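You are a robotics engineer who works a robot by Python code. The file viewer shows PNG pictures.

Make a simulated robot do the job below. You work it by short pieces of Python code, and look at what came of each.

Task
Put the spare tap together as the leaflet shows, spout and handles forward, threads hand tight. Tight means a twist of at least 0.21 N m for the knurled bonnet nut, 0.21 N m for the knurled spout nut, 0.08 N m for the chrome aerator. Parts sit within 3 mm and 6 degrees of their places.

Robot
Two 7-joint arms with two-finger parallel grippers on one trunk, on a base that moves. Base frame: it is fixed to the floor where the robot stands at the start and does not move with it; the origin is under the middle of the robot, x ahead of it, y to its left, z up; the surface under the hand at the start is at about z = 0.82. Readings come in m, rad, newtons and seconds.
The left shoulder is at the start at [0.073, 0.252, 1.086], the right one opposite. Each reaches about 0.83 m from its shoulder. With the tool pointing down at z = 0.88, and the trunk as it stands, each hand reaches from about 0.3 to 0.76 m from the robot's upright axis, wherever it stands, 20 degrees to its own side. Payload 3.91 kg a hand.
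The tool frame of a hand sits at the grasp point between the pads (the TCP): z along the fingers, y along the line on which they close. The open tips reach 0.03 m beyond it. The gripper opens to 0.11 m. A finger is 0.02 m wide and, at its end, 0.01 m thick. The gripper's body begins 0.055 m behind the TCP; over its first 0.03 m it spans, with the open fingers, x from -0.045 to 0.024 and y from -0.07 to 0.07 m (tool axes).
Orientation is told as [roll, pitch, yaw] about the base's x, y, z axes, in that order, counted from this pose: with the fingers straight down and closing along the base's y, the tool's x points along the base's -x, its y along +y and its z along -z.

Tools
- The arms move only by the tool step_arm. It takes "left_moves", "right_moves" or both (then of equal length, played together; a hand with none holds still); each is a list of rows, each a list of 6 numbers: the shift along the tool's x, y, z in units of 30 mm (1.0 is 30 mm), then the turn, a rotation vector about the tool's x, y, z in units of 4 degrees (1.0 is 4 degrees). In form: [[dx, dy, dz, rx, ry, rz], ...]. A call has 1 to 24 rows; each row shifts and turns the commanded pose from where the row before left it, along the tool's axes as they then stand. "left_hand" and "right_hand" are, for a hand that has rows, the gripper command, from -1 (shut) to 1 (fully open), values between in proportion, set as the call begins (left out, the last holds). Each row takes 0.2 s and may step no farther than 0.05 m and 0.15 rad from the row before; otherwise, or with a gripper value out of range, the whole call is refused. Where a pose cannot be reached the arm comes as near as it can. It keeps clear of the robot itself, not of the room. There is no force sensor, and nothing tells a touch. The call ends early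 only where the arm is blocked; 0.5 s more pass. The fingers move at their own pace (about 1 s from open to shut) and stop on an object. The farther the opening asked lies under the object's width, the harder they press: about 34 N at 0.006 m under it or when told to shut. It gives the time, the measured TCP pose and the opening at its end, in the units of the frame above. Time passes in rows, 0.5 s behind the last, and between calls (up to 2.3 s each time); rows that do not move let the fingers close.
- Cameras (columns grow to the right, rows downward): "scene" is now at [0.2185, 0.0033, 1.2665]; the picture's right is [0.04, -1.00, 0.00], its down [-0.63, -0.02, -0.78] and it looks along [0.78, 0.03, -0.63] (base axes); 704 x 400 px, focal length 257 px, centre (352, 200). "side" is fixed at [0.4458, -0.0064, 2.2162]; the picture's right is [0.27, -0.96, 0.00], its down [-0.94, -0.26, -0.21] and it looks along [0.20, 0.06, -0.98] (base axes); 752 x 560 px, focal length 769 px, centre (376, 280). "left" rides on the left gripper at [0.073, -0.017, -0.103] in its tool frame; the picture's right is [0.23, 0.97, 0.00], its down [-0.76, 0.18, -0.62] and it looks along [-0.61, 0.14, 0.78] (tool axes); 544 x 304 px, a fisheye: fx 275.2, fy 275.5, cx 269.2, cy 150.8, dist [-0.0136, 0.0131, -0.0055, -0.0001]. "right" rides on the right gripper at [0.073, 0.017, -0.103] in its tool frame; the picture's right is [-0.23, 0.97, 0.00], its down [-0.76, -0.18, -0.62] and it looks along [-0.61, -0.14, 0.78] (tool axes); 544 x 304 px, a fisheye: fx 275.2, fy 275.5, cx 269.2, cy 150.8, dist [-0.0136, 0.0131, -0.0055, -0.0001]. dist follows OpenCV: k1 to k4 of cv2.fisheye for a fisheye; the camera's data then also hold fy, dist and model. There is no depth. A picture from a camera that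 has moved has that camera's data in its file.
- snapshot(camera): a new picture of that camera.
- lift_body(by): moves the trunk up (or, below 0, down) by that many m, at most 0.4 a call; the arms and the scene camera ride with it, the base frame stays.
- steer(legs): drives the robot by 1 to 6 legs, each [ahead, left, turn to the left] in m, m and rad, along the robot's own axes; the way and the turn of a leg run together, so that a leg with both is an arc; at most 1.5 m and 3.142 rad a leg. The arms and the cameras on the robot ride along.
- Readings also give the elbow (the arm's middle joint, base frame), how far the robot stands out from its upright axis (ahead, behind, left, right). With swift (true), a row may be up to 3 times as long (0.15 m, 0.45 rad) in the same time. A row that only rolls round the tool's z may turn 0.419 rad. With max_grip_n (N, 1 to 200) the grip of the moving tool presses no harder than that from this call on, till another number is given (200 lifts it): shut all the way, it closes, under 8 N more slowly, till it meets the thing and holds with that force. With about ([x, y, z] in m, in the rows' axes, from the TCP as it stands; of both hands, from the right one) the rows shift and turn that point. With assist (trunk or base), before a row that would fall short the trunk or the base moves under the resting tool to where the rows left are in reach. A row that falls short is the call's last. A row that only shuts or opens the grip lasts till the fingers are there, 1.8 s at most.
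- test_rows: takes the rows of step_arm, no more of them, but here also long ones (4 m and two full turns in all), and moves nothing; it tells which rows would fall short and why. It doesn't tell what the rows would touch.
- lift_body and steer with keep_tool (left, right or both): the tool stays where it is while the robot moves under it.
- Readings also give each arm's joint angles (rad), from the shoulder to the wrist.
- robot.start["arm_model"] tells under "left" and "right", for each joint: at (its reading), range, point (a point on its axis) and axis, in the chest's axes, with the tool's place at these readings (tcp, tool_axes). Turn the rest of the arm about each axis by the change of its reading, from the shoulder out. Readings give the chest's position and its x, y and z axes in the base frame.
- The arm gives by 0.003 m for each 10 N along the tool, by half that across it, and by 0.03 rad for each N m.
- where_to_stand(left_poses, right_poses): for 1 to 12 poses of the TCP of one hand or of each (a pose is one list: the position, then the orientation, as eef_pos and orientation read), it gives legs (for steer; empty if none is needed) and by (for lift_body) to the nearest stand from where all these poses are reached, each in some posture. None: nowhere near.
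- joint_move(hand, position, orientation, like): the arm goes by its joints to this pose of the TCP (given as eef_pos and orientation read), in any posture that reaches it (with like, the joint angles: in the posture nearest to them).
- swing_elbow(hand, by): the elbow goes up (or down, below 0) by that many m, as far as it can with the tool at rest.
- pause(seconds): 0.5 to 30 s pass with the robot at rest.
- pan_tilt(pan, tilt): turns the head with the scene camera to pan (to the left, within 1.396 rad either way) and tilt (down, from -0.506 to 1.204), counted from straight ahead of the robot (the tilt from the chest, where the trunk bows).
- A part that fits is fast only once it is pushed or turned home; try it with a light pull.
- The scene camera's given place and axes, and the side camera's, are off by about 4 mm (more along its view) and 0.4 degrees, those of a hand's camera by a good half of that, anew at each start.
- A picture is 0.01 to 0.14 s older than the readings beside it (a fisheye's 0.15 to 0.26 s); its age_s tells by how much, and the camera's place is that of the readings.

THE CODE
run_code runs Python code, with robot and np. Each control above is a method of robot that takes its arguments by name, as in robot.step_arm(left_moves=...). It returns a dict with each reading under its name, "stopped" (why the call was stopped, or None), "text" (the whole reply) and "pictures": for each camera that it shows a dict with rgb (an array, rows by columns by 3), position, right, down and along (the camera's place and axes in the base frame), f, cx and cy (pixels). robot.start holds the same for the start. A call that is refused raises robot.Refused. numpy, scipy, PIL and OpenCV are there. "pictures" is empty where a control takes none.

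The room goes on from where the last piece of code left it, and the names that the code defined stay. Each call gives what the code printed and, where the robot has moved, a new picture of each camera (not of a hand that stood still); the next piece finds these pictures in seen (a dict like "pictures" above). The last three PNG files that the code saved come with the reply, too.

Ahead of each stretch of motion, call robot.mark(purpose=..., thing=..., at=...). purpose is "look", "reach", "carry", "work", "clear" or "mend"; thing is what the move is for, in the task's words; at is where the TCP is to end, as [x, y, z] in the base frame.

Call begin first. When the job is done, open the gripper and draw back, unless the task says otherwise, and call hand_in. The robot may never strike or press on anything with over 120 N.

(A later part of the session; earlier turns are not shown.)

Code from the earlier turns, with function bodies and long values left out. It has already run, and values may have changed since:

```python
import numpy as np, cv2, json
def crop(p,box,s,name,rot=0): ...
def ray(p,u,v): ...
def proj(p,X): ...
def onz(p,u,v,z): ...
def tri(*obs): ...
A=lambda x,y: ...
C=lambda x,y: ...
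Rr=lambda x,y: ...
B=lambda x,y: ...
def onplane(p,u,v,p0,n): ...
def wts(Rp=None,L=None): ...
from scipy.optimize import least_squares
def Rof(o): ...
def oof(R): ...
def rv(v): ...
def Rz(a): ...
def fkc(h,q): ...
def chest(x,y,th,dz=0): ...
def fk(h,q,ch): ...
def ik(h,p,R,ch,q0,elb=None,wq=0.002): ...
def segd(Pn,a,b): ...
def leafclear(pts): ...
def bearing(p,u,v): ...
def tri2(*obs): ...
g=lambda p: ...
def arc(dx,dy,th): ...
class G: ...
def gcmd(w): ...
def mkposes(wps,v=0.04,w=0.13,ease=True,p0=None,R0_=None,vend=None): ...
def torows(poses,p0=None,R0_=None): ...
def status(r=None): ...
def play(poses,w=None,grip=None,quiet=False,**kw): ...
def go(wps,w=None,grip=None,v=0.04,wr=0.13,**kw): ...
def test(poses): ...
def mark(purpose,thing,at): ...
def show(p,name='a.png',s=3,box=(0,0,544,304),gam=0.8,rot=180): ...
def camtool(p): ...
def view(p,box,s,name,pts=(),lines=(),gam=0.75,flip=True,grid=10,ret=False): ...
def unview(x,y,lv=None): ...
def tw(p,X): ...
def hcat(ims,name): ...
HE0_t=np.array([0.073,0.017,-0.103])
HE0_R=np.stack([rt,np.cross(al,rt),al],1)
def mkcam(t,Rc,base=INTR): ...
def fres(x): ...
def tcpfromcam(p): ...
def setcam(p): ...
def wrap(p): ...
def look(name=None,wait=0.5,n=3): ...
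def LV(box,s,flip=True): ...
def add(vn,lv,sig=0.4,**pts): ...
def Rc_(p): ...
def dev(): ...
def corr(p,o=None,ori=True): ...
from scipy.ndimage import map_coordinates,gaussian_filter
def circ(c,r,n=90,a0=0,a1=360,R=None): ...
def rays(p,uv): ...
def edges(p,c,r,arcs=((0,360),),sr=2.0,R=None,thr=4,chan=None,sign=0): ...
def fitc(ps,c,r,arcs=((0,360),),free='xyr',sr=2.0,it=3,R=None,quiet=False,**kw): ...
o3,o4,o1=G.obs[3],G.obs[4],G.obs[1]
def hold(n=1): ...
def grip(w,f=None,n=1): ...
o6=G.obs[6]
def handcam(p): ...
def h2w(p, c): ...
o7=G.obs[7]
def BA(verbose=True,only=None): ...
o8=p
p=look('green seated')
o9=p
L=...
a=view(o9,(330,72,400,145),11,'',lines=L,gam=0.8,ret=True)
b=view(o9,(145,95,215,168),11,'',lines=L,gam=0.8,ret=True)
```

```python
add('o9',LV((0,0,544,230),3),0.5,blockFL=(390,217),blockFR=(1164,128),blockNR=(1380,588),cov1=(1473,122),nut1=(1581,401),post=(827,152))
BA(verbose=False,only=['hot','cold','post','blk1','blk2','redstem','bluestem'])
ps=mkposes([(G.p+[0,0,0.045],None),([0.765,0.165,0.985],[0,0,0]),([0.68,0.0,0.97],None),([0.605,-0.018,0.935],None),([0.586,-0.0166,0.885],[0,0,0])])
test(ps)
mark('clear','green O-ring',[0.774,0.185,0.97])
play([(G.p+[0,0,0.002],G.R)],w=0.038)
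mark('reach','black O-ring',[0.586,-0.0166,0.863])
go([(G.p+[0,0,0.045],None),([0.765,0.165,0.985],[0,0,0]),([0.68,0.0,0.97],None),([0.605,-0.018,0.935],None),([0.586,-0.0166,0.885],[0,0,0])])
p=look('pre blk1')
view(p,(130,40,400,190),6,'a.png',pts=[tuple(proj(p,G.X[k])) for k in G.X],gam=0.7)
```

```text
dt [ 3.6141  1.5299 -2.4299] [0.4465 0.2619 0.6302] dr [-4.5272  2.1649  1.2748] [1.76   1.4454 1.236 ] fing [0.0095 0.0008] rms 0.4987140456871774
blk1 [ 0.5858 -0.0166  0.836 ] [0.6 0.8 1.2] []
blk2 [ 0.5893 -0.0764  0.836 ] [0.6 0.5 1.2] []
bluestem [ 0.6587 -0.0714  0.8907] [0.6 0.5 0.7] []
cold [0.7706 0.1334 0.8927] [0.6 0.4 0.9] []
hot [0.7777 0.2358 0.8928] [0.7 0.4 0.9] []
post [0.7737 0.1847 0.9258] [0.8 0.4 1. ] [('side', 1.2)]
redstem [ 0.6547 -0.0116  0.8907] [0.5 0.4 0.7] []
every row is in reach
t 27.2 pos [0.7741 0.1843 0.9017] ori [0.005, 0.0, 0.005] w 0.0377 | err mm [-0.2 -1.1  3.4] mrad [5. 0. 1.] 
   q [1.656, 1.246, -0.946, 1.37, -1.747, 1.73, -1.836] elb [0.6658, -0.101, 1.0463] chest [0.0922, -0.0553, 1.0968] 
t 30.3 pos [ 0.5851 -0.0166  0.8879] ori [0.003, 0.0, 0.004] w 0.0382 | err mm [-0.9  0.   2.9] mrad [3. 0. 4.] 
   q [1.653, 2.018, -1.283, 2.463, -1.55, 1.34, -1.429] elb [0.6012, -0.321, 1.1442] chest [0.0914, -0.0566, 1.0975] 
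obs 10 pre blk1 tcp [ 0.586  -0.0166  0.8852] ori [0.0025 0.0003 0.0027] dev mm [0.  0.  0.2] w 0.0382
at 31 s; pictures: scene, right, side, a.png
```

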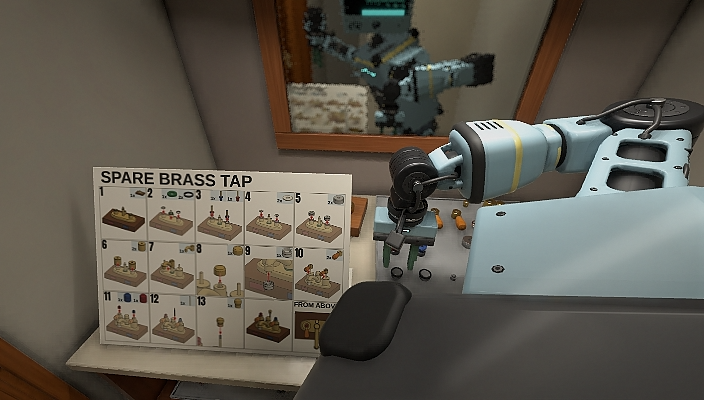

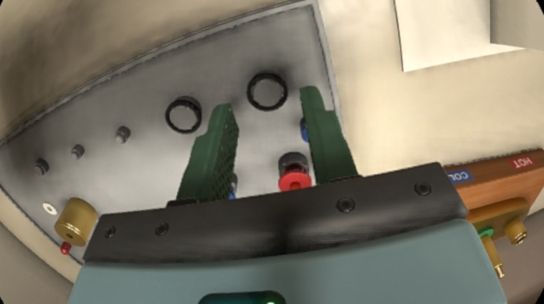

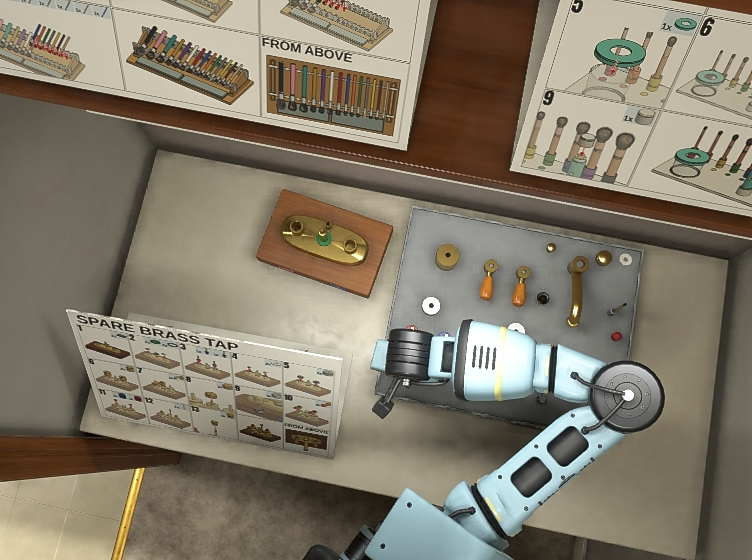

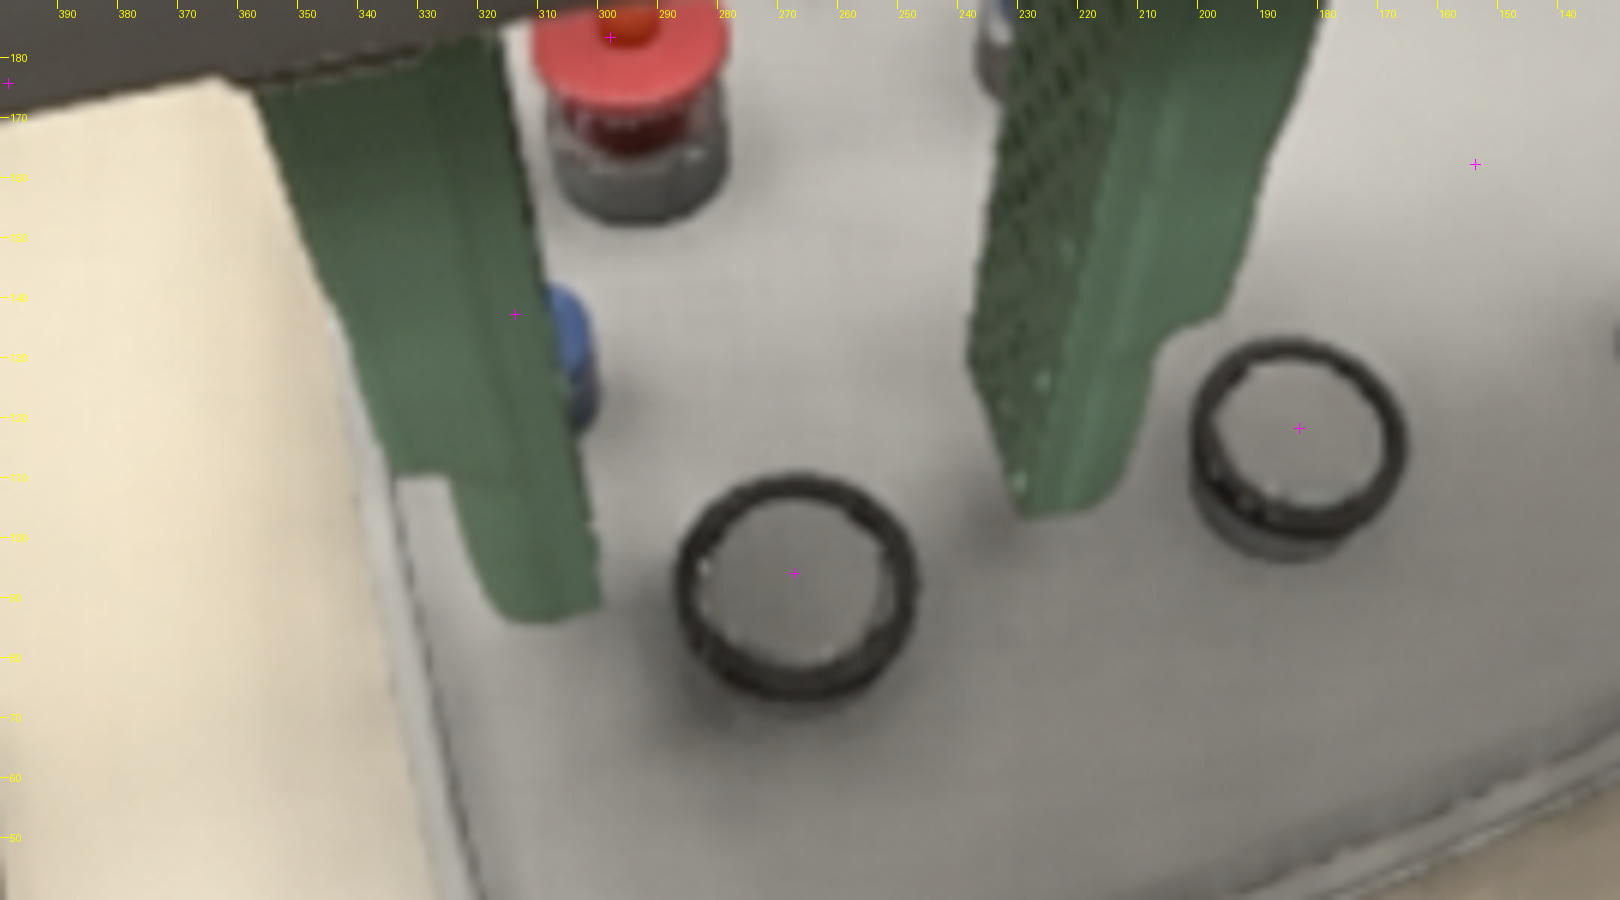

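```python
o10=p;G.views['o10']=o10
# far (top) outer edge: the half facing away from the camera
def fararc(p,c,half=75):
    a=np.degrees(np.arctan2(c[1]-p['position'][1],c[0]-p['position'][0]));return ((a-half,a+half),)
def neararc(p,c,half=75):
    a=np.degrees(np.arctan2(c[1]-p['position'][1],c[0]-p['position'][0]))+180;return ((a-half,a+half),)
for k in('blk1','blk2'):
    ps=[o3,o4,o10];c=G.X[k]
    ct,rt_=fitc(ps,c,0.013,{i:fararc(q,c,85) for i,q in enumerate(ps)},'xyzr',sign=1)
    cb,rb_=fitc(o10,ct-[0,0,0.003],rt_,neararc(o10,c,60) if k=='blk1' else ((250,300),),'z',sign=1)
    ci_,ri_=fitc(ps,c,0.0095,((0,360),),'xyzr',sign=-1)
view(o10,(235,60,300,120),16,'a.png',gam=0.5)
```

```text
circle [ 0.585  -0.0164  0.8365] dia 25.85 n 117 med 0.16
  circle [ 0.585  -0.0164  0.8334] dia 25.85 n 29 med 0.25
  circle [ 0.5852 -0.0161  0.8359] dia 19.06 n 235 med 0.20
  circle [ 0.5892 -0.0763  0.836 ] dia 26.23 n 126 med 0.15
Traceback (most recent call last):
  File "code37", line 11, in <module>
    cb,rb_=fitc(o10,ct-[0,0,0.003],rt_,neararc(o10,c,60) if k=='blk1' else ((250,300),),'z',sign=1)
           ~~~~^^^^^^^^^^^^^^^^^^^^^^^^^^^^^^^^^^^^^^^^^^^^^^^^^^^^^^^^^^^^^^^^^^^^^^^^^^^^^^^^^^^^
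  File "code25", line 34, in fitc
    E=[edges(p,x[:3],x[3],arcs if not isinstance(arcs,dict) else arcs[i],sr if k==0 else min(sr,1.5),R,**kw) for i,p in enumerate(ps)];D=[rays(p,e) for p,e in zip(ps,E)]
                                                                                                                                          ~~~~^^^^^
  File "code25", line 9, in rays
    xy=cv2.fisheye.undistortPoints(np.array(uv,float)[None],K,np.array(p['dist'],float))[0]
       ~~~~~~~~~~~~~~~~~~~~~~~~~~~~~~~~~~~~~~~~~~~~~~~~~~~~~~~~~~~~~~~~~~~~~~~~~~~~~~~~~^^^
TypeError: 'NoneType' object is not subscriptable
at 31 s; pictures: none, as the robot has not moved
```

```python
go([corr([0.5853,-0.0163,0.8626],[0,0,0])],v=0.012)
p=look('blk1 low')
hc=handcam(p)
c,r_=fitc(hc,[0,0,-0.0265],0.013,((-80,80),),sr=3,sign=1)
c,r_=fitc(hc,c,0.013,((-80,80),),free='xyz',sign=1)
view(p,(190,70,350,160),10,'a.png',gam=0.6)
```

```text
t 32.0 pos [ 0.5847 -0.0163  0.8643] ori [0.001, -0.001, -0.004] w 0.0382 | err mm [-0.6  0.   1.9] mrad [ 3. -1. -1.] 
   q [1.616, 1.997, -1.344, 2.459, -1.621, 1.276, -1.401] elb [0.6059, -0.3105, 1.1439] chest [0.0915, -0.0566, 1.0975] 
obs 11 blk1 low tcp [ 0.5858 -0.0166  0.8631] ori [ 0.0014 -0.0021 -0.0035] dev mm [ 0.5 -0.3  0.8] w 0.0382
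  circle [-0.0002 -0.0001 -0.0265] dia 25.99 n 40 med 0.10
  circle [-0.0002 -0.0002 -0.0266] dia 26.00 n 40 med 0.10
at 32 s; pictures: scene, right, side, a.png
```

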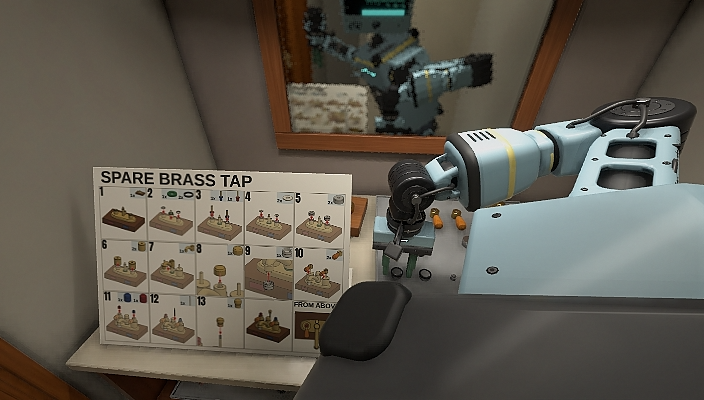

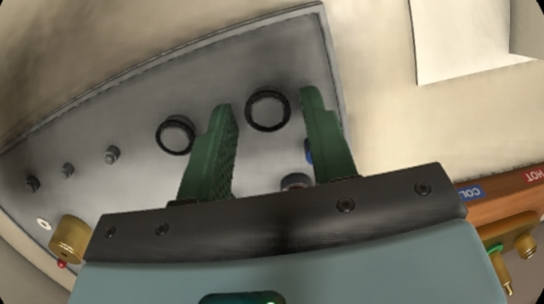

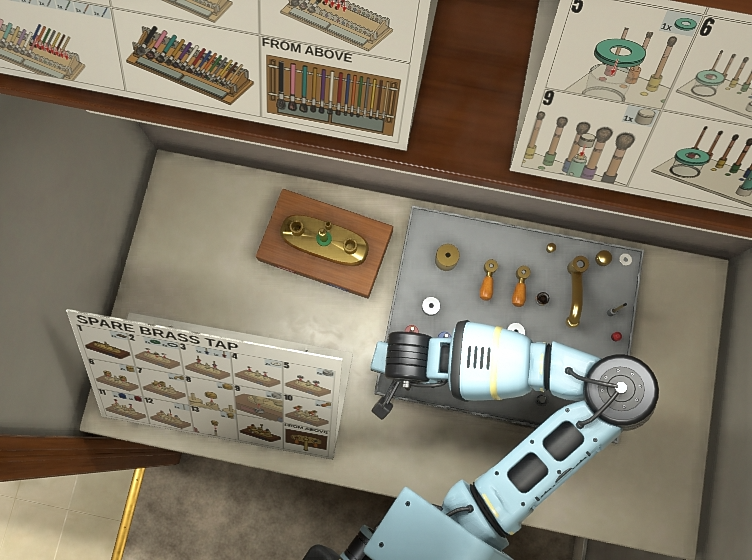

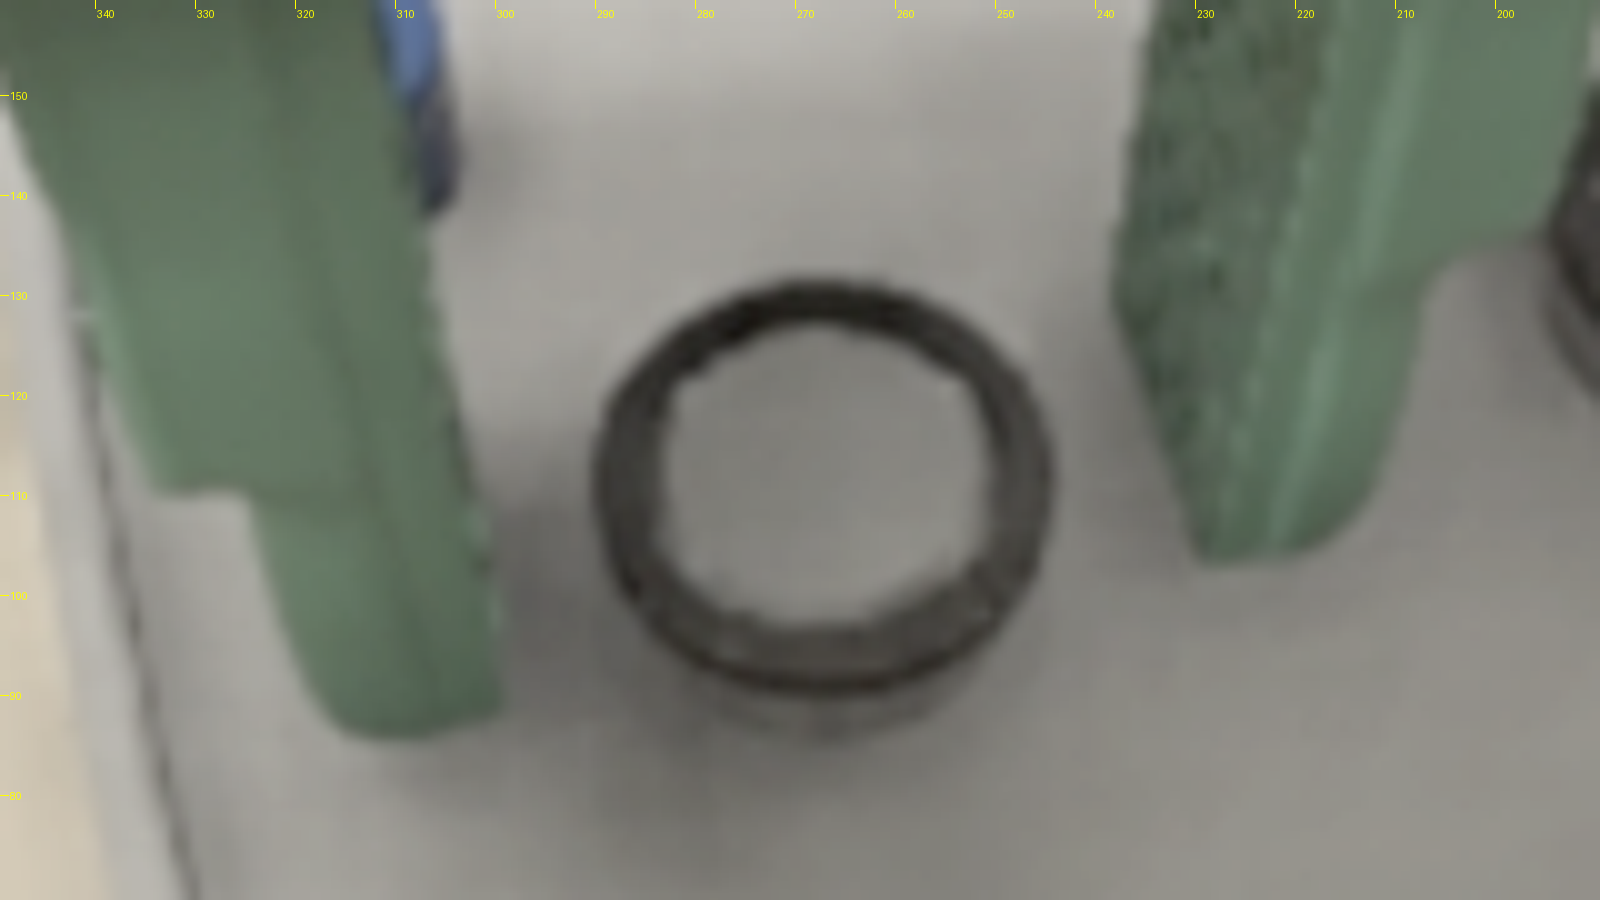

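```python
grip(0,10)
mark('carry','black O-ring',[0.7777,0.2358,0.92])
go([(G.p+[0,0,0.012],None),([0.59,-0.0166,0.91],[0,0,0]),([0.63,-0.012,0.955],None),([0.71,0.07,0.98],None),([0.77,0.215,0.98],None),([0.7777,0.2362,0.955],None),([0.7777,0.2362,0.929],[0,0,0])])
p=look('blk1 over hot')
view(p,(130,40,350,160),7,'a.png',pts=[tuple(proj(p,G.X[k])) for k in G.X],gam=0.7)
```

```text
t 33.6 pos [ 0.5847 -0.016   0.8643] ori [-0.004, -0.001, -0.006] w 0.0255 | err mm [-0.6  0.3  1.9] mrad [-2. -1. -3.] 
   q [1.613, 1.993, -1.34, 2.457, -1.621, 1.281, -1.396] elb [0.6046, -0.3119, 1.1432] chest [0.0915, -0.0566, 1.0975] 
t 36.6 pos [0.7785 0.2346 0.9307] ori [-0.005, -0.001, -0.006] w 0.0256 | err mm [ 0.8 -1.6  1.7] mrad [-5. -1. -6.] 
   q [1.817, 1.065, -0.956, 1.157, -1.854, 1.84, -1.881] elb [0.6585, -0.0377, 1.0489] chest [0.0922, -0.0567, 1.0942] 
obs 12 blk1 over hot tcp [0.7779 0.2353 0.9297] ori [-0.0044 -0.0015 -0.0043] dev mm [ 0.2 -0.9  0.7] w 0.0256
at 37 s; pictures: scene, right, side, a.png
```

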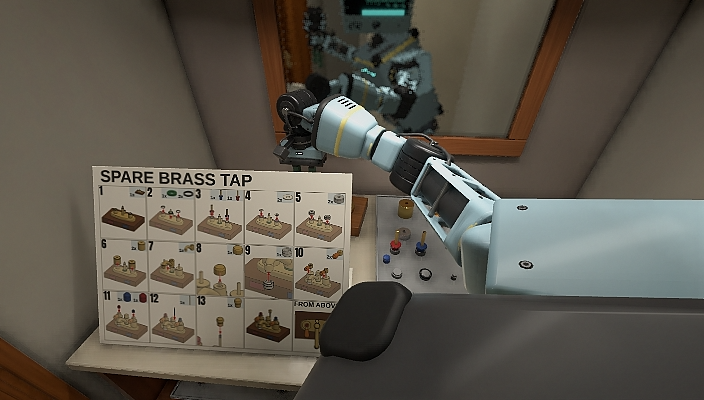

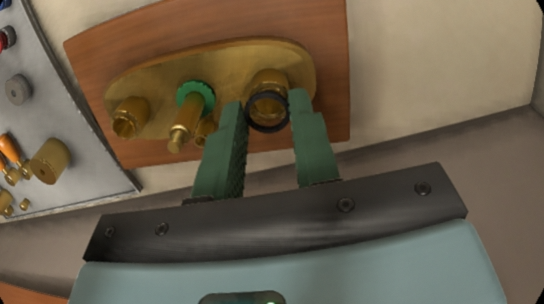

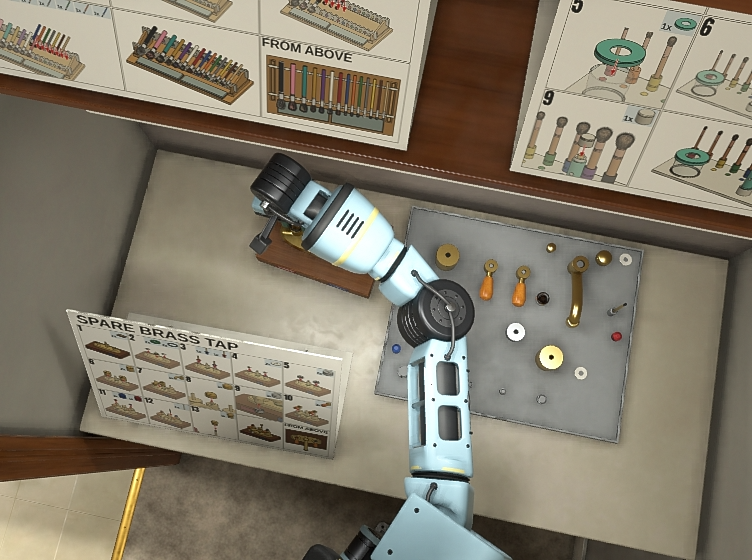

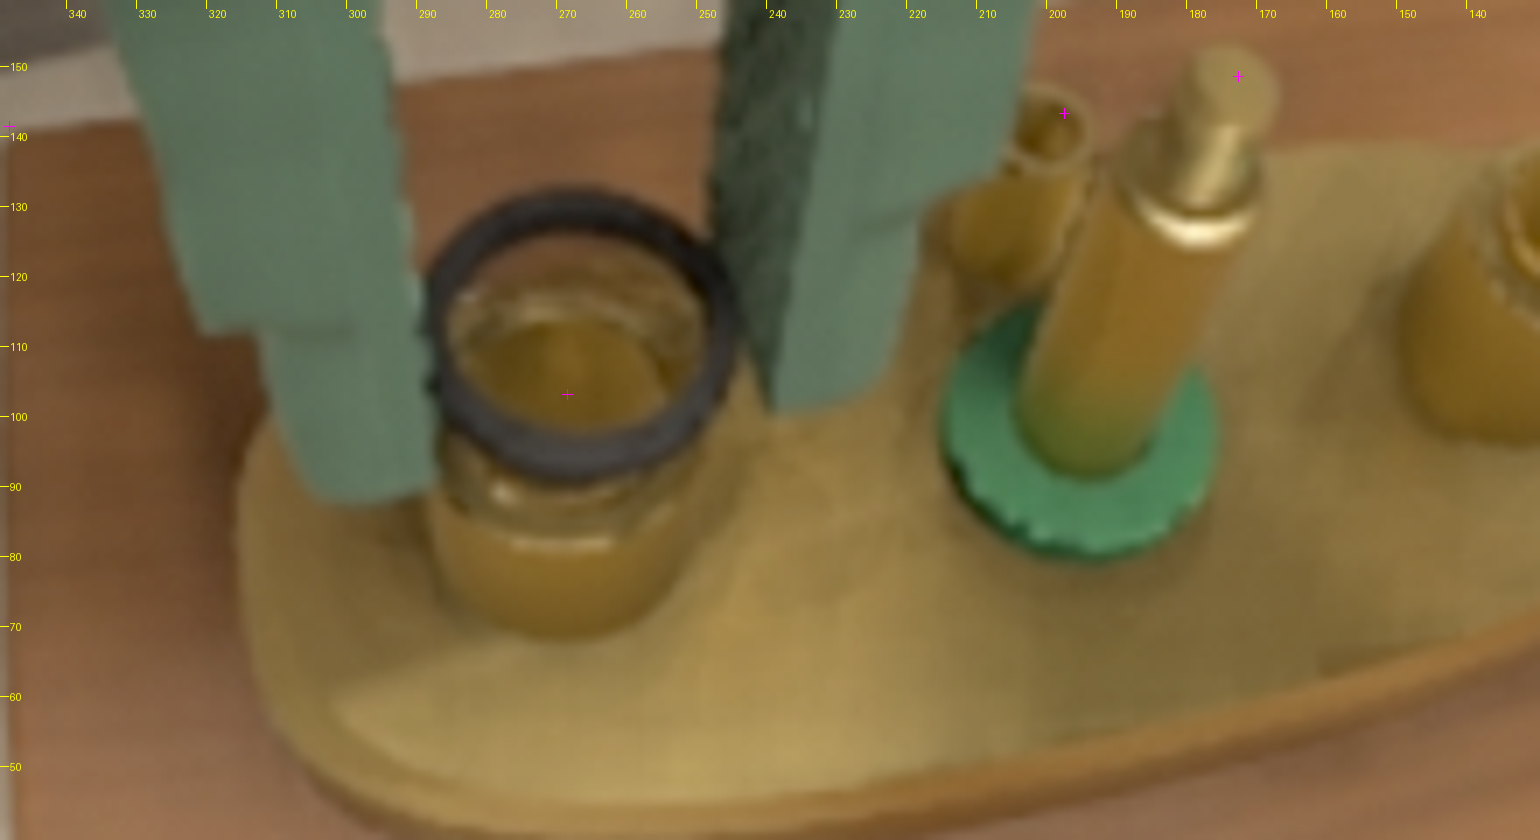

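```python
def rays(p,uv):
    uv=np.array(uv,float).reshape(-1,2)
    if len(uv)==0: return np.zeros((0,3))
    K=np.array([[p['f'],0,p['cx']],[0,p['fy'],p['cy']],[0,0,1.]])
    xy=cv2.fisheye.undistortPoints(uv[None],K,np.array(p['dist'],float))[0]
    d=xy[:,:1]*p['right']+xy[:,1:]*p['down']+p['along'];return d/np.linalg.norm(d,axis=1,keepdims=True)
def handmask(p,extra=0.018):
    # True where the gripper or a held part may cover the view
    hc=handcam(p);m=np.zeros((304,544),np.uint8);w=p['w']/2
    cv2.fillPoly(m,[np.array([[0,235],[92,205],[270,186],[440,155],[475,205],[544,235],[544,304],[0,304]])],1)
    for sg in (1,-1):
        X=[[x,sg*(w+t),z] for x in(-0.012,0.012) for t,z in((-0.001,-0.031),(0.011,-0.031),(0.018,-0.016),(-0.001,0.055),(0.024,0.055))]
        cv2.fillConvexPoly(m,cv2.convexHull(proj(hc,X).round().astype(np.int32)),1)
    if extra is not None:
        X=extra if np.ndim(extra)==2 else np.vstack([circ([0,0,-0.031],extra,20),circ([0,0,-0.024],extra,20)])
        cv2.fillConvexPoly(m,cv2.convexHull(proj(hc,X).round().astype(np.int32)),1)
    return cv2.dilate(m,np.ones((5,5),np.uint8))>0
def edgesearch(im,q,nn,sr,thr=5,sign=0):
    t=np.array([-nn[1],nn[0]]);ss=np.arange(-sr-0.5,sr+0.51,0.1);pr=0
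    for o in (-0.7,0,0.7):
        xy=q+o*t+ss[:,None]*nn
        pr=pr+np.stack([map_coordinates(im[...,k],[xy[:,1],xy[:,0]],order=1,mode='nearest') for k in range(im.shape[2])],1)/3
    dg=pr[10:]-pr[:-10];g=np.linalg.norm(dg,axis=1) if sign==0 else sign*dg.mean(1);i=g.argmax()
    if g[i]>thr and 0<i<len(g)-1:
        lo=hi=i
        while lo>0 and g[lo-1]>0.75*g[i]: lo-=1
        while hi<len(g)-1 and g[hi+1]>0.75*g[i]: hi+=1
        wt=g[lo:hi+1]-0.75*g[i];return ss[5:-5][lo:hi+1]@wt/wt.sum()
def blocklines(p):
    C4=[G.X[k] for k in('blockNL','blockFL','blockFR','blockNR')];cen=np.mean(C4,0);out=[]
    for a,b in zip(C4,C4[1:]+C4[:1]):
        d=(b-a)/np.linalg.norm(b-a);n=np.cross(d,[0,0,1]);n*=np.sign(n@(a-cen))
        if n@(p['position']-a)<-0.003: out.append((a+(b-a)*np.linspace(0.04,0.96,40)[:,None],np.tile(d,(40,1)),0))
    return out
def circcurve(c,r,arc=(0,360),sign=0):
    n=max(4,int((arc[1]-arc[0])/8));X=circ(c,r,n,*arc);T=np.cross([0,0,1.],X-c);return (X,T/np.linalg.norm(T,axis=1,keepdims=True),sign)
def refine(p,curves,extra=0.018,sr=2.0,show=None,quiet=False):
    im=gaussian_filter(p['rgb'].astype(float),(0.5,0.5,0));mask=handmask(p,extra);x=np.zeros(6)
    def cam(x):
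        Rn=rv(x[3:])@p['Rn'];return mkcam(p['t']+x[:3]+Rn@(HE0_t+G.dt),Rn@HE0_R@rv(G.dr))
    for it in range(3):
        c=cam(x);XS=[];Q=[];N=[];ID=[]
        for j,(X,T,sg) in enumerate(curves):
            uv=proj(c,X);u2=proj(c,X+T*1e-4)
            for Xi,q,q2 in zip(X,uv,u2):
                if not(4<q[0]<540 and 4<q[1]<300) or mask[int(q[1]),int(q[0])]: continue
                t=(q2-q)/np.linalg.norm(q2-q);nn=np.array([-t[1],t[0]]);d=edgesearch(im,q,nn,sr if it==0 else 1.3,sign=sg)
                if d is not None: XS.append(Xi);Q.append(q+nn*d);N.append(nn);ID.append(j)
        XS,Q,N,ID=map(np.array,(XS,Q,N,ID))
        def f(x):
            e=((proj(cam(x),XS)-Q)*N).sum(1);e=np.sign(e)*0.4*np.sqrt(np.log1p((e/0.4)**2))
            return np.concatenate([e/0.8,x[:3]/0.0007,x[3:]/0.002])
        x=least_squares(f,x,x_scale=0.001).x
    e=((proj(cam(x),XS)-Q)*N).sum(1);p.update(cam(x));p['x']=x;p['tr']=p['t']+x[:3]
    if not quiet: print('  refine',(x*1000).round(1),'n',len(e),'med',np.median(np.abs(e)).round(2),'bias',[(int(j),int((ID==j).sum()),round(float(np.median(e[ID==j])),2)) for j in np.unique(ID)])
    G.Q=Q;return p
G.tap=dict(hot=True,cold=True,green=True)
MID=(G.X['hot']+G.X['cold'])/2
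def tapcurves(p):
    cs=blocklines(p)
    for k in('hot','cold'):
        if G.tap.get(k): cs.append(circcurve(G.X[k],0.00835,sign=1))
    if G.tap.get('green'): cs.append(circcurve([MID[0],MID[1],0.8699],0.0137,neararc(p,MID,80)[0]))
    return cs
for q in (o6,o7,o8,o9):
    G.tap['green']=False;refine(dict(q),tapcurves(q))
G.tap['green']=True
p=refine(G.obs[12],tapcurves(G.obs[12]),extra=0.014)
hc=handcam(p);c,r_=fitc(hc,[0,0,-0.0266],0.013,((-60,60),(130,230)),free='xy');c,r_=fitc(hc,[0,0,-0.0266],0.013,((-70,70),),free='xy',sign=1)
cb,_=fitc(hc,c-[0,0,0.003],0.013,((130,230),),free='z',sign=1)
print('ring',h2w(p,cb),'target',G.X['hot'])
view(p,(50,0,400,200),4.5,'a.png',lines=[G.Q],gam=0.7)
```

```text
refine [ 0.4 -0.  -0.7  0.4  0.  -0.9] n 131 med 0.12 bias [(0, 40, 0.03), (1, 25, 0.04), (2, 21, 0.07), (3, 45, -0.05)]
  refine [ 0.5  0.6 -1.1  1.1  0.   0.8] n 170 med 0.24 bias [(0, 32, 0.15), (1, 11, 0.02), (2, 40, 0.24), (3, 45, 0.03), (4, 42, -0.05)]
  refine [-0.   0.2 -1.1  0.3  1.3 -0.1] n 171 med 0.17 bias [(0, 34, 0.1), (1, 15, 0.11), (2, 40, 0.13), (3, 45, -0.04), (4, 37, 0.09)]
  refine [ 0.7 -0.2 -0.8  0.3  0.3  0.2] n 172 med 0.22 bias [(0, 36, 0.16), (1, 16, 0.07), (2, 38, 0.22), (3, 44, -0.01), (4, 38, 0.17)]
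  refine [ 0.6 -1.1 -0.5  0.9  0.1  1.1] n 144 med 0.2 bias [(0, 34, 0.05), (1, 18, -0.05), (2, 40, 0.18), (4, 40, 0.03), (5, 12, 0.12)]
  circle [ 0.0006 -0.0001 -0.0266] dia 26.00 n 44 med 0.11
  circle [ 0.0007 -0.0001 -0.0266] dia 26.00 n 35 med 0.12
  circle [ 0.0007 -0.0001 -0.0312] dia 26.00 n 25 med 0.35
ring [0.7792 0.234  0.8981] target [0.7777 0.2358 0.8928]
at 37 s; pictures: a.png
```

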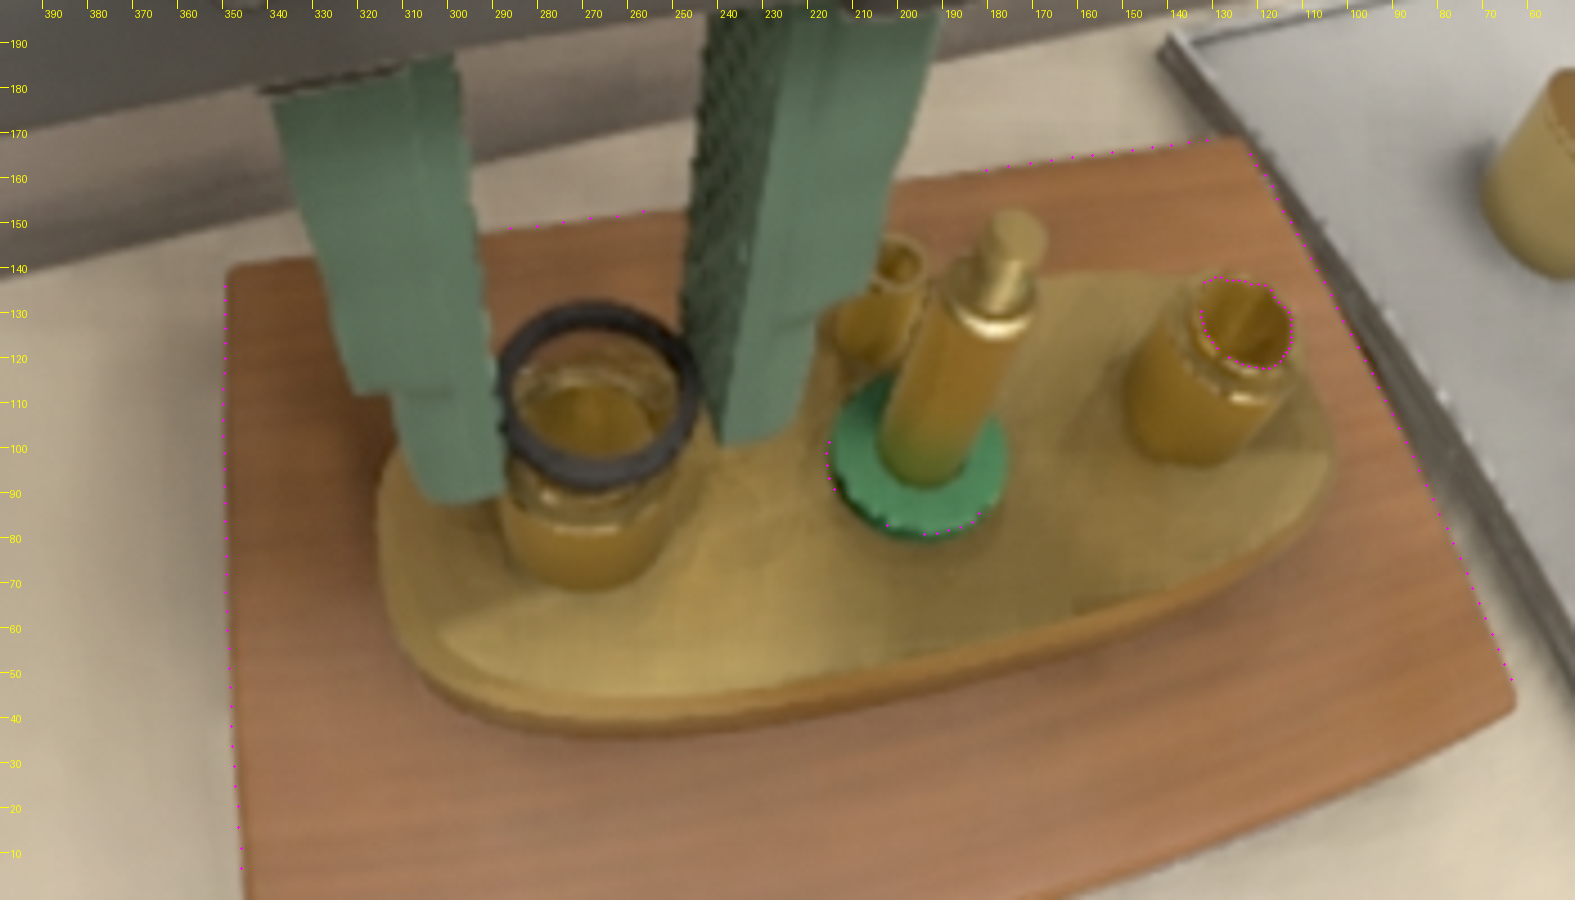

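```python
def blocklines(p):
    C4=[G.X[k] for k in('blockNL','blockFL','blockFR','blockNR')];cen=np.mean(C4,0);out=[]
    for a,b in zip(C4,C4[1:]+C4[:1]):
        d=(b-a)/np.linalg.norm(b-a);n=np.cross(d,[0,0,1]);n*=np.sign(n@(a-cen))
        if n@(p['position']-a)<-0.003: out.append((a+n*0.0002+(b-a)*np.linspace(0.04,0.96,40)[:,None],np.tile(d,(40,1)),0))
    return out
for q in (o7,o8,o9):
    G.tap['green']=False;refine(dict(q),tapcurves(q))
G.tap['green']=True
p=refine(G.obs[12],tapcurves(G.obs[12]),extra=0.014)
H=G.X['hot']
fitc(p,H,0.00835,((-60,60),),free='xy',sign=1);fitc(p,[H[0],H[1],0.8697],0.0125,((110,250),),free='xy')
print(h2w(p,c-[0,0,0.003]))
L=[proj(p,circ([*H[:2],z],r,50)) for z,r in ((0.8928,0.00835),(0.8895,0.0125),(0.8697,0.0125))]+[proj(hc,circ(c,0.013,50)),proj(hc,circ(c-[0,0,0.003],0.013,50))]
view(p,(230,60,310,140),14,'a.png',lines=L,gam=0.8)
```

```text
refine [ 0.4  0.6 -0.8  1.2 -0.1  0.9] n 171 med 0.21 bias [(0, 32, 0.1), (1, 11, -0.06), (2, 40, 0.2), (3, 45, -0.04), (4, 43, -0.0)]
  refine [-0.2  0.2 -0.8  0.6  1.1 -0.2] n 172 med 0.17 bias [(0, 34, 0.06), (1, 16, 0.06), (2, 40, 0.11), (3, 45, -0.05), (4, 37, 0.07)]
  refine [ 0.6 -0.2 -0.6  0.5  0.1  0.3] n 173 med 0.19 bias [(0, 36, 0.12), (1, 16, -0.03), (2, 39, 0.16), (3, 44, 0.0), (4, 38, 0.13)]
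  refine [ 0.5 -0.9 -0.2  0.6  0.1  1.1] n 145 med 0.19 bias [(0, 34, 0.03), (1, 18, -0.08), (2, 40, 0.13), (4, 40, 0.01), (5, 13, -0.21)]
  circle [0.7775 0.2343 0.8928] dia 16.70 n 20 med 0.15
  circle [0.7773 0.2355 0.8697] dia 25.00 n 33 med 0.14
[0.7791 0.2342 0.8998]
at 37 s; pictures: a.png
```

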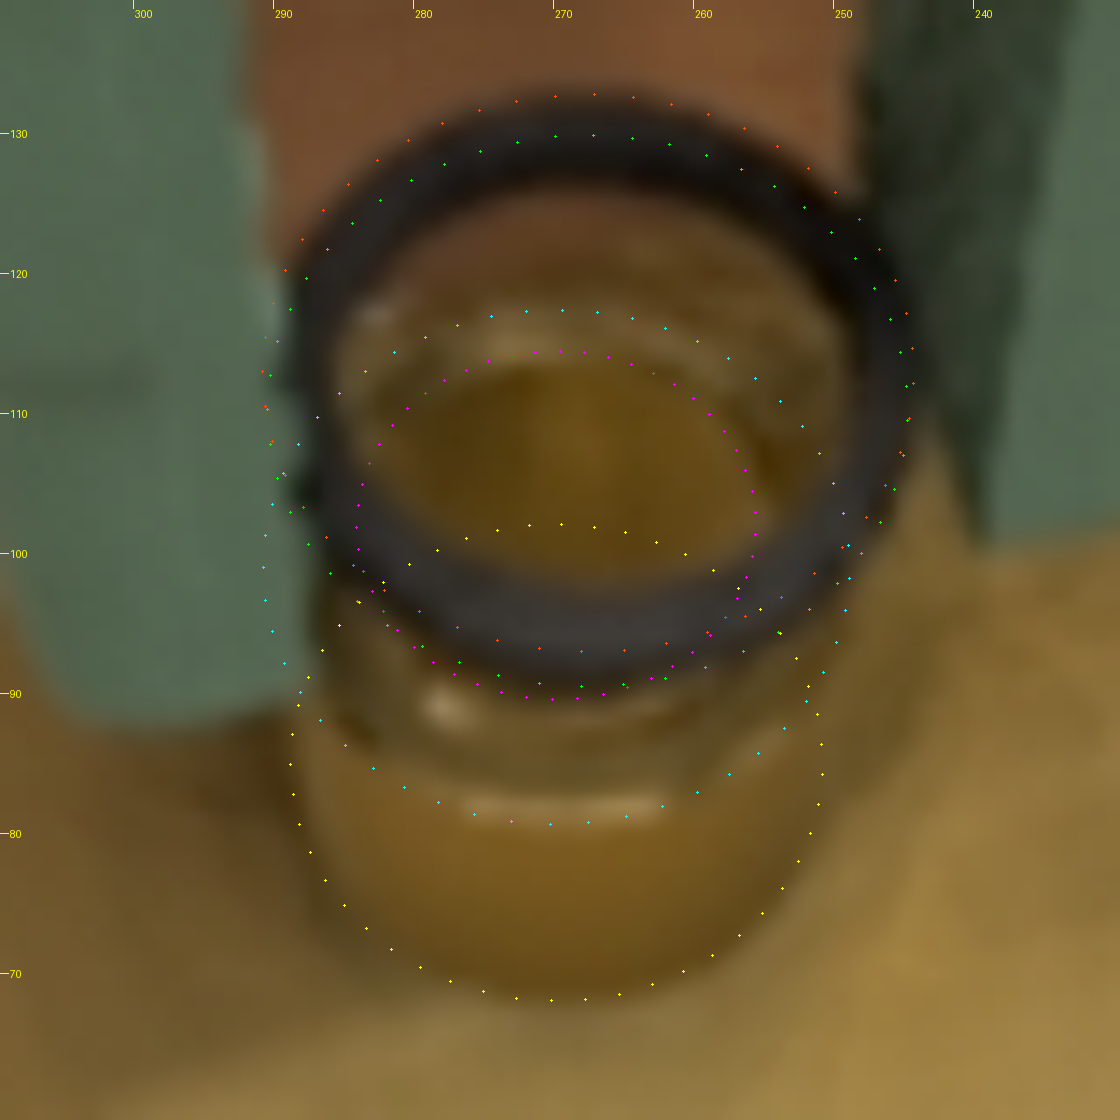

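```python
cring=np.array([0.0005,-0.0001,-0.0296])
go([(G.p+[-0.0014,0.0014,-0.005],None)])
p=look('blk1 at lip');refine(p,tapcurves(p),extra=0.014)
print(h2w(p,cring),H)
L=[proj(p,circ([*H[:2],z],r,50)) for z,r in ((0.8928,0.00835),(0.8895,0.0125),(0.8697,0.0125))]
view(p,(230,60,310,140),14,'a.png',lines=L,gam=0.8)
```

```text
t 37.6 pos [0.7772 0.2364 0.9262] ori [-0.005, -0.001, -0.006] w 0.0256 | err mm [ 0.9 -1.2  2.2] mrad [-5. -1. -6.] 
   q [1.808, 1.061, -0.958, 1.159, -1.854, 1.829, -1.878] elb [0.6572, -0.0377, 1.0471] chest [0.0923, -0.0566, 1.0941] 
obs 13 blk1 at lip tcp [0.7775 0.2368 0.9241] ori [-0.005  -0.0035 -0.0029] dev mm [ 1.2 -0.8  0.1] w 0.0256
  refine [-0.5 -0.5  0.2  0.7  0.7  0.6] n 143 med 0.17 bias [(0, 33, 0.01), (1, 18, -0.05), (2, 40, 0.07), (4, 39, -0.05), (5, 13, -0.24)]
[0.7776 0.2361 0.8948] [0.7777 0.2358 0.8928]
at 38 s; pictures: scene, right, side, a.png
```

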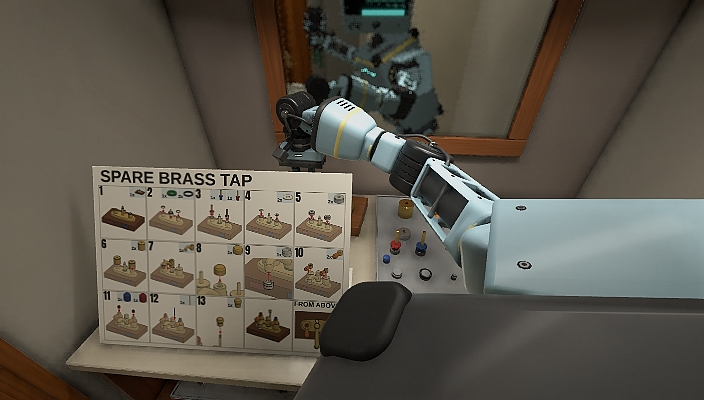

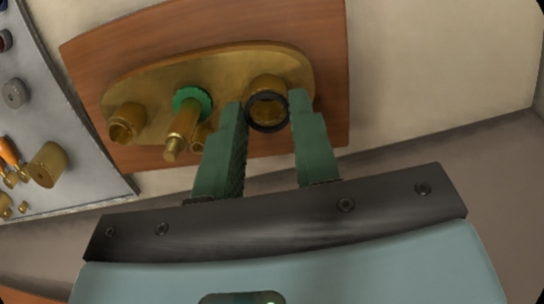

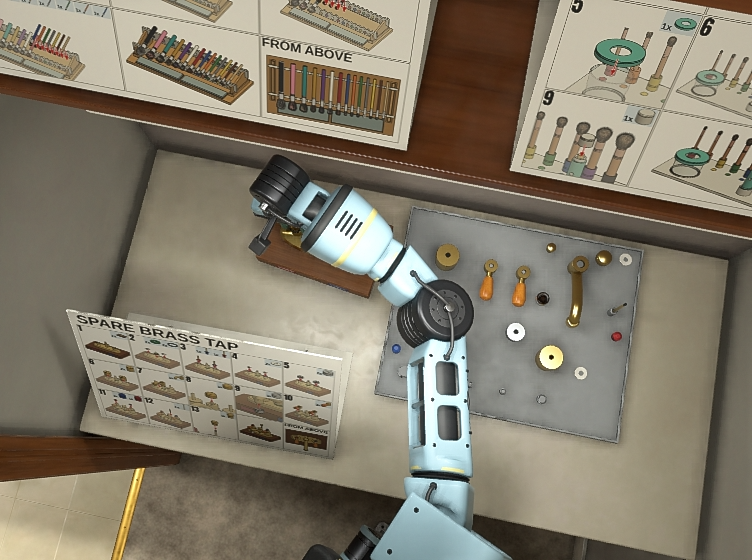

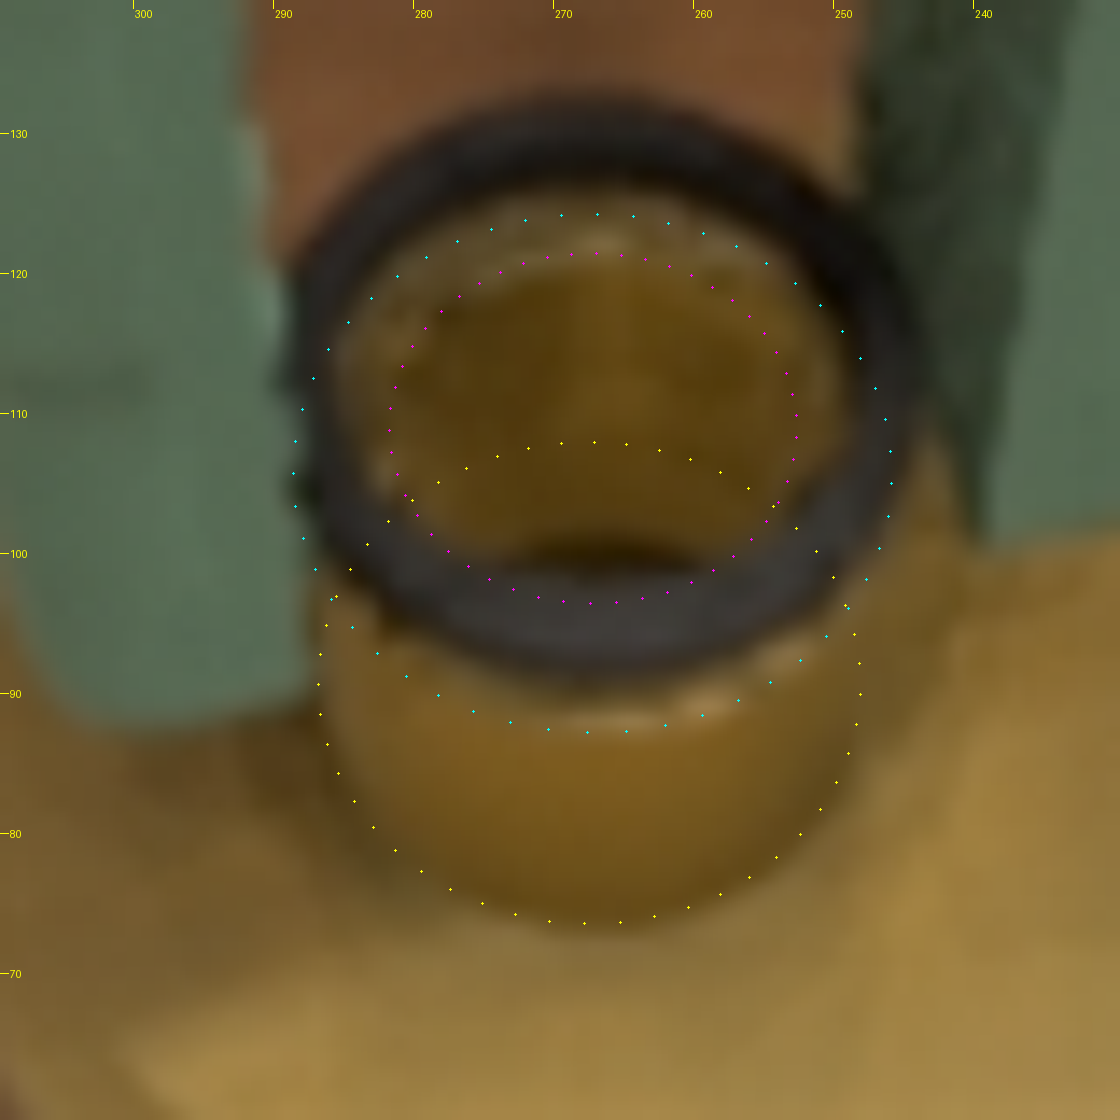

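```python
go([(G.p+[-0.0001,-0.0003,-0.0063],None)],v=0.003)
p=look('blk1 seated');refine(p,tapcurves(p),extra=0.014)
print(h2w(p,cring),H)
hc=handcam(p)
L=[proj(p,circ([*H[:2],z],r,50)) for z,r in ((0.8928,0.00835),(0.8697,0.0125))]+[proj(hc,circ(cring+[0,0,0.003],0.013,50))]
view(p,(230,60,310,140),14,'a.png',lines=L,gam=0.8)
```

```text
t 39.1 pos [0.7775 0.2369 0.9228] ori [-0.002, -0.003, -0.006] w 0.0255 | err mm [ 1.3 -0.4  5.1] mrad [-2. -3. -6.] 
   q [1.801, 1.063, -0.958, 1.159, -1.854, 1.819, -1.878] elb [0.6596, -0.0397, 1.0449] chest [0.0918, -0.057, 1.0942] 
obs 14 blk1 seated tcp [0.7778 0.2372 0.9221] ori [-0.0023 -0.0032 -0.0052] dev mm [ 1.6 -0.1  4.4] w 0.0254
  refine [-0.4 -0.8 -0.9  0.4  0.8  0.7] n 144 med 0.16 bias [(0, 33, -0.02), (1, 18, 0.01), (2, 40, 0.0), (4, 43, 0.08), (5, 10, -0.65)]
[0.778  0.2362 0.8916] [0.7777 0.2358 0.8928]
at 40 s; pictures: scene, right, side, a.png
```

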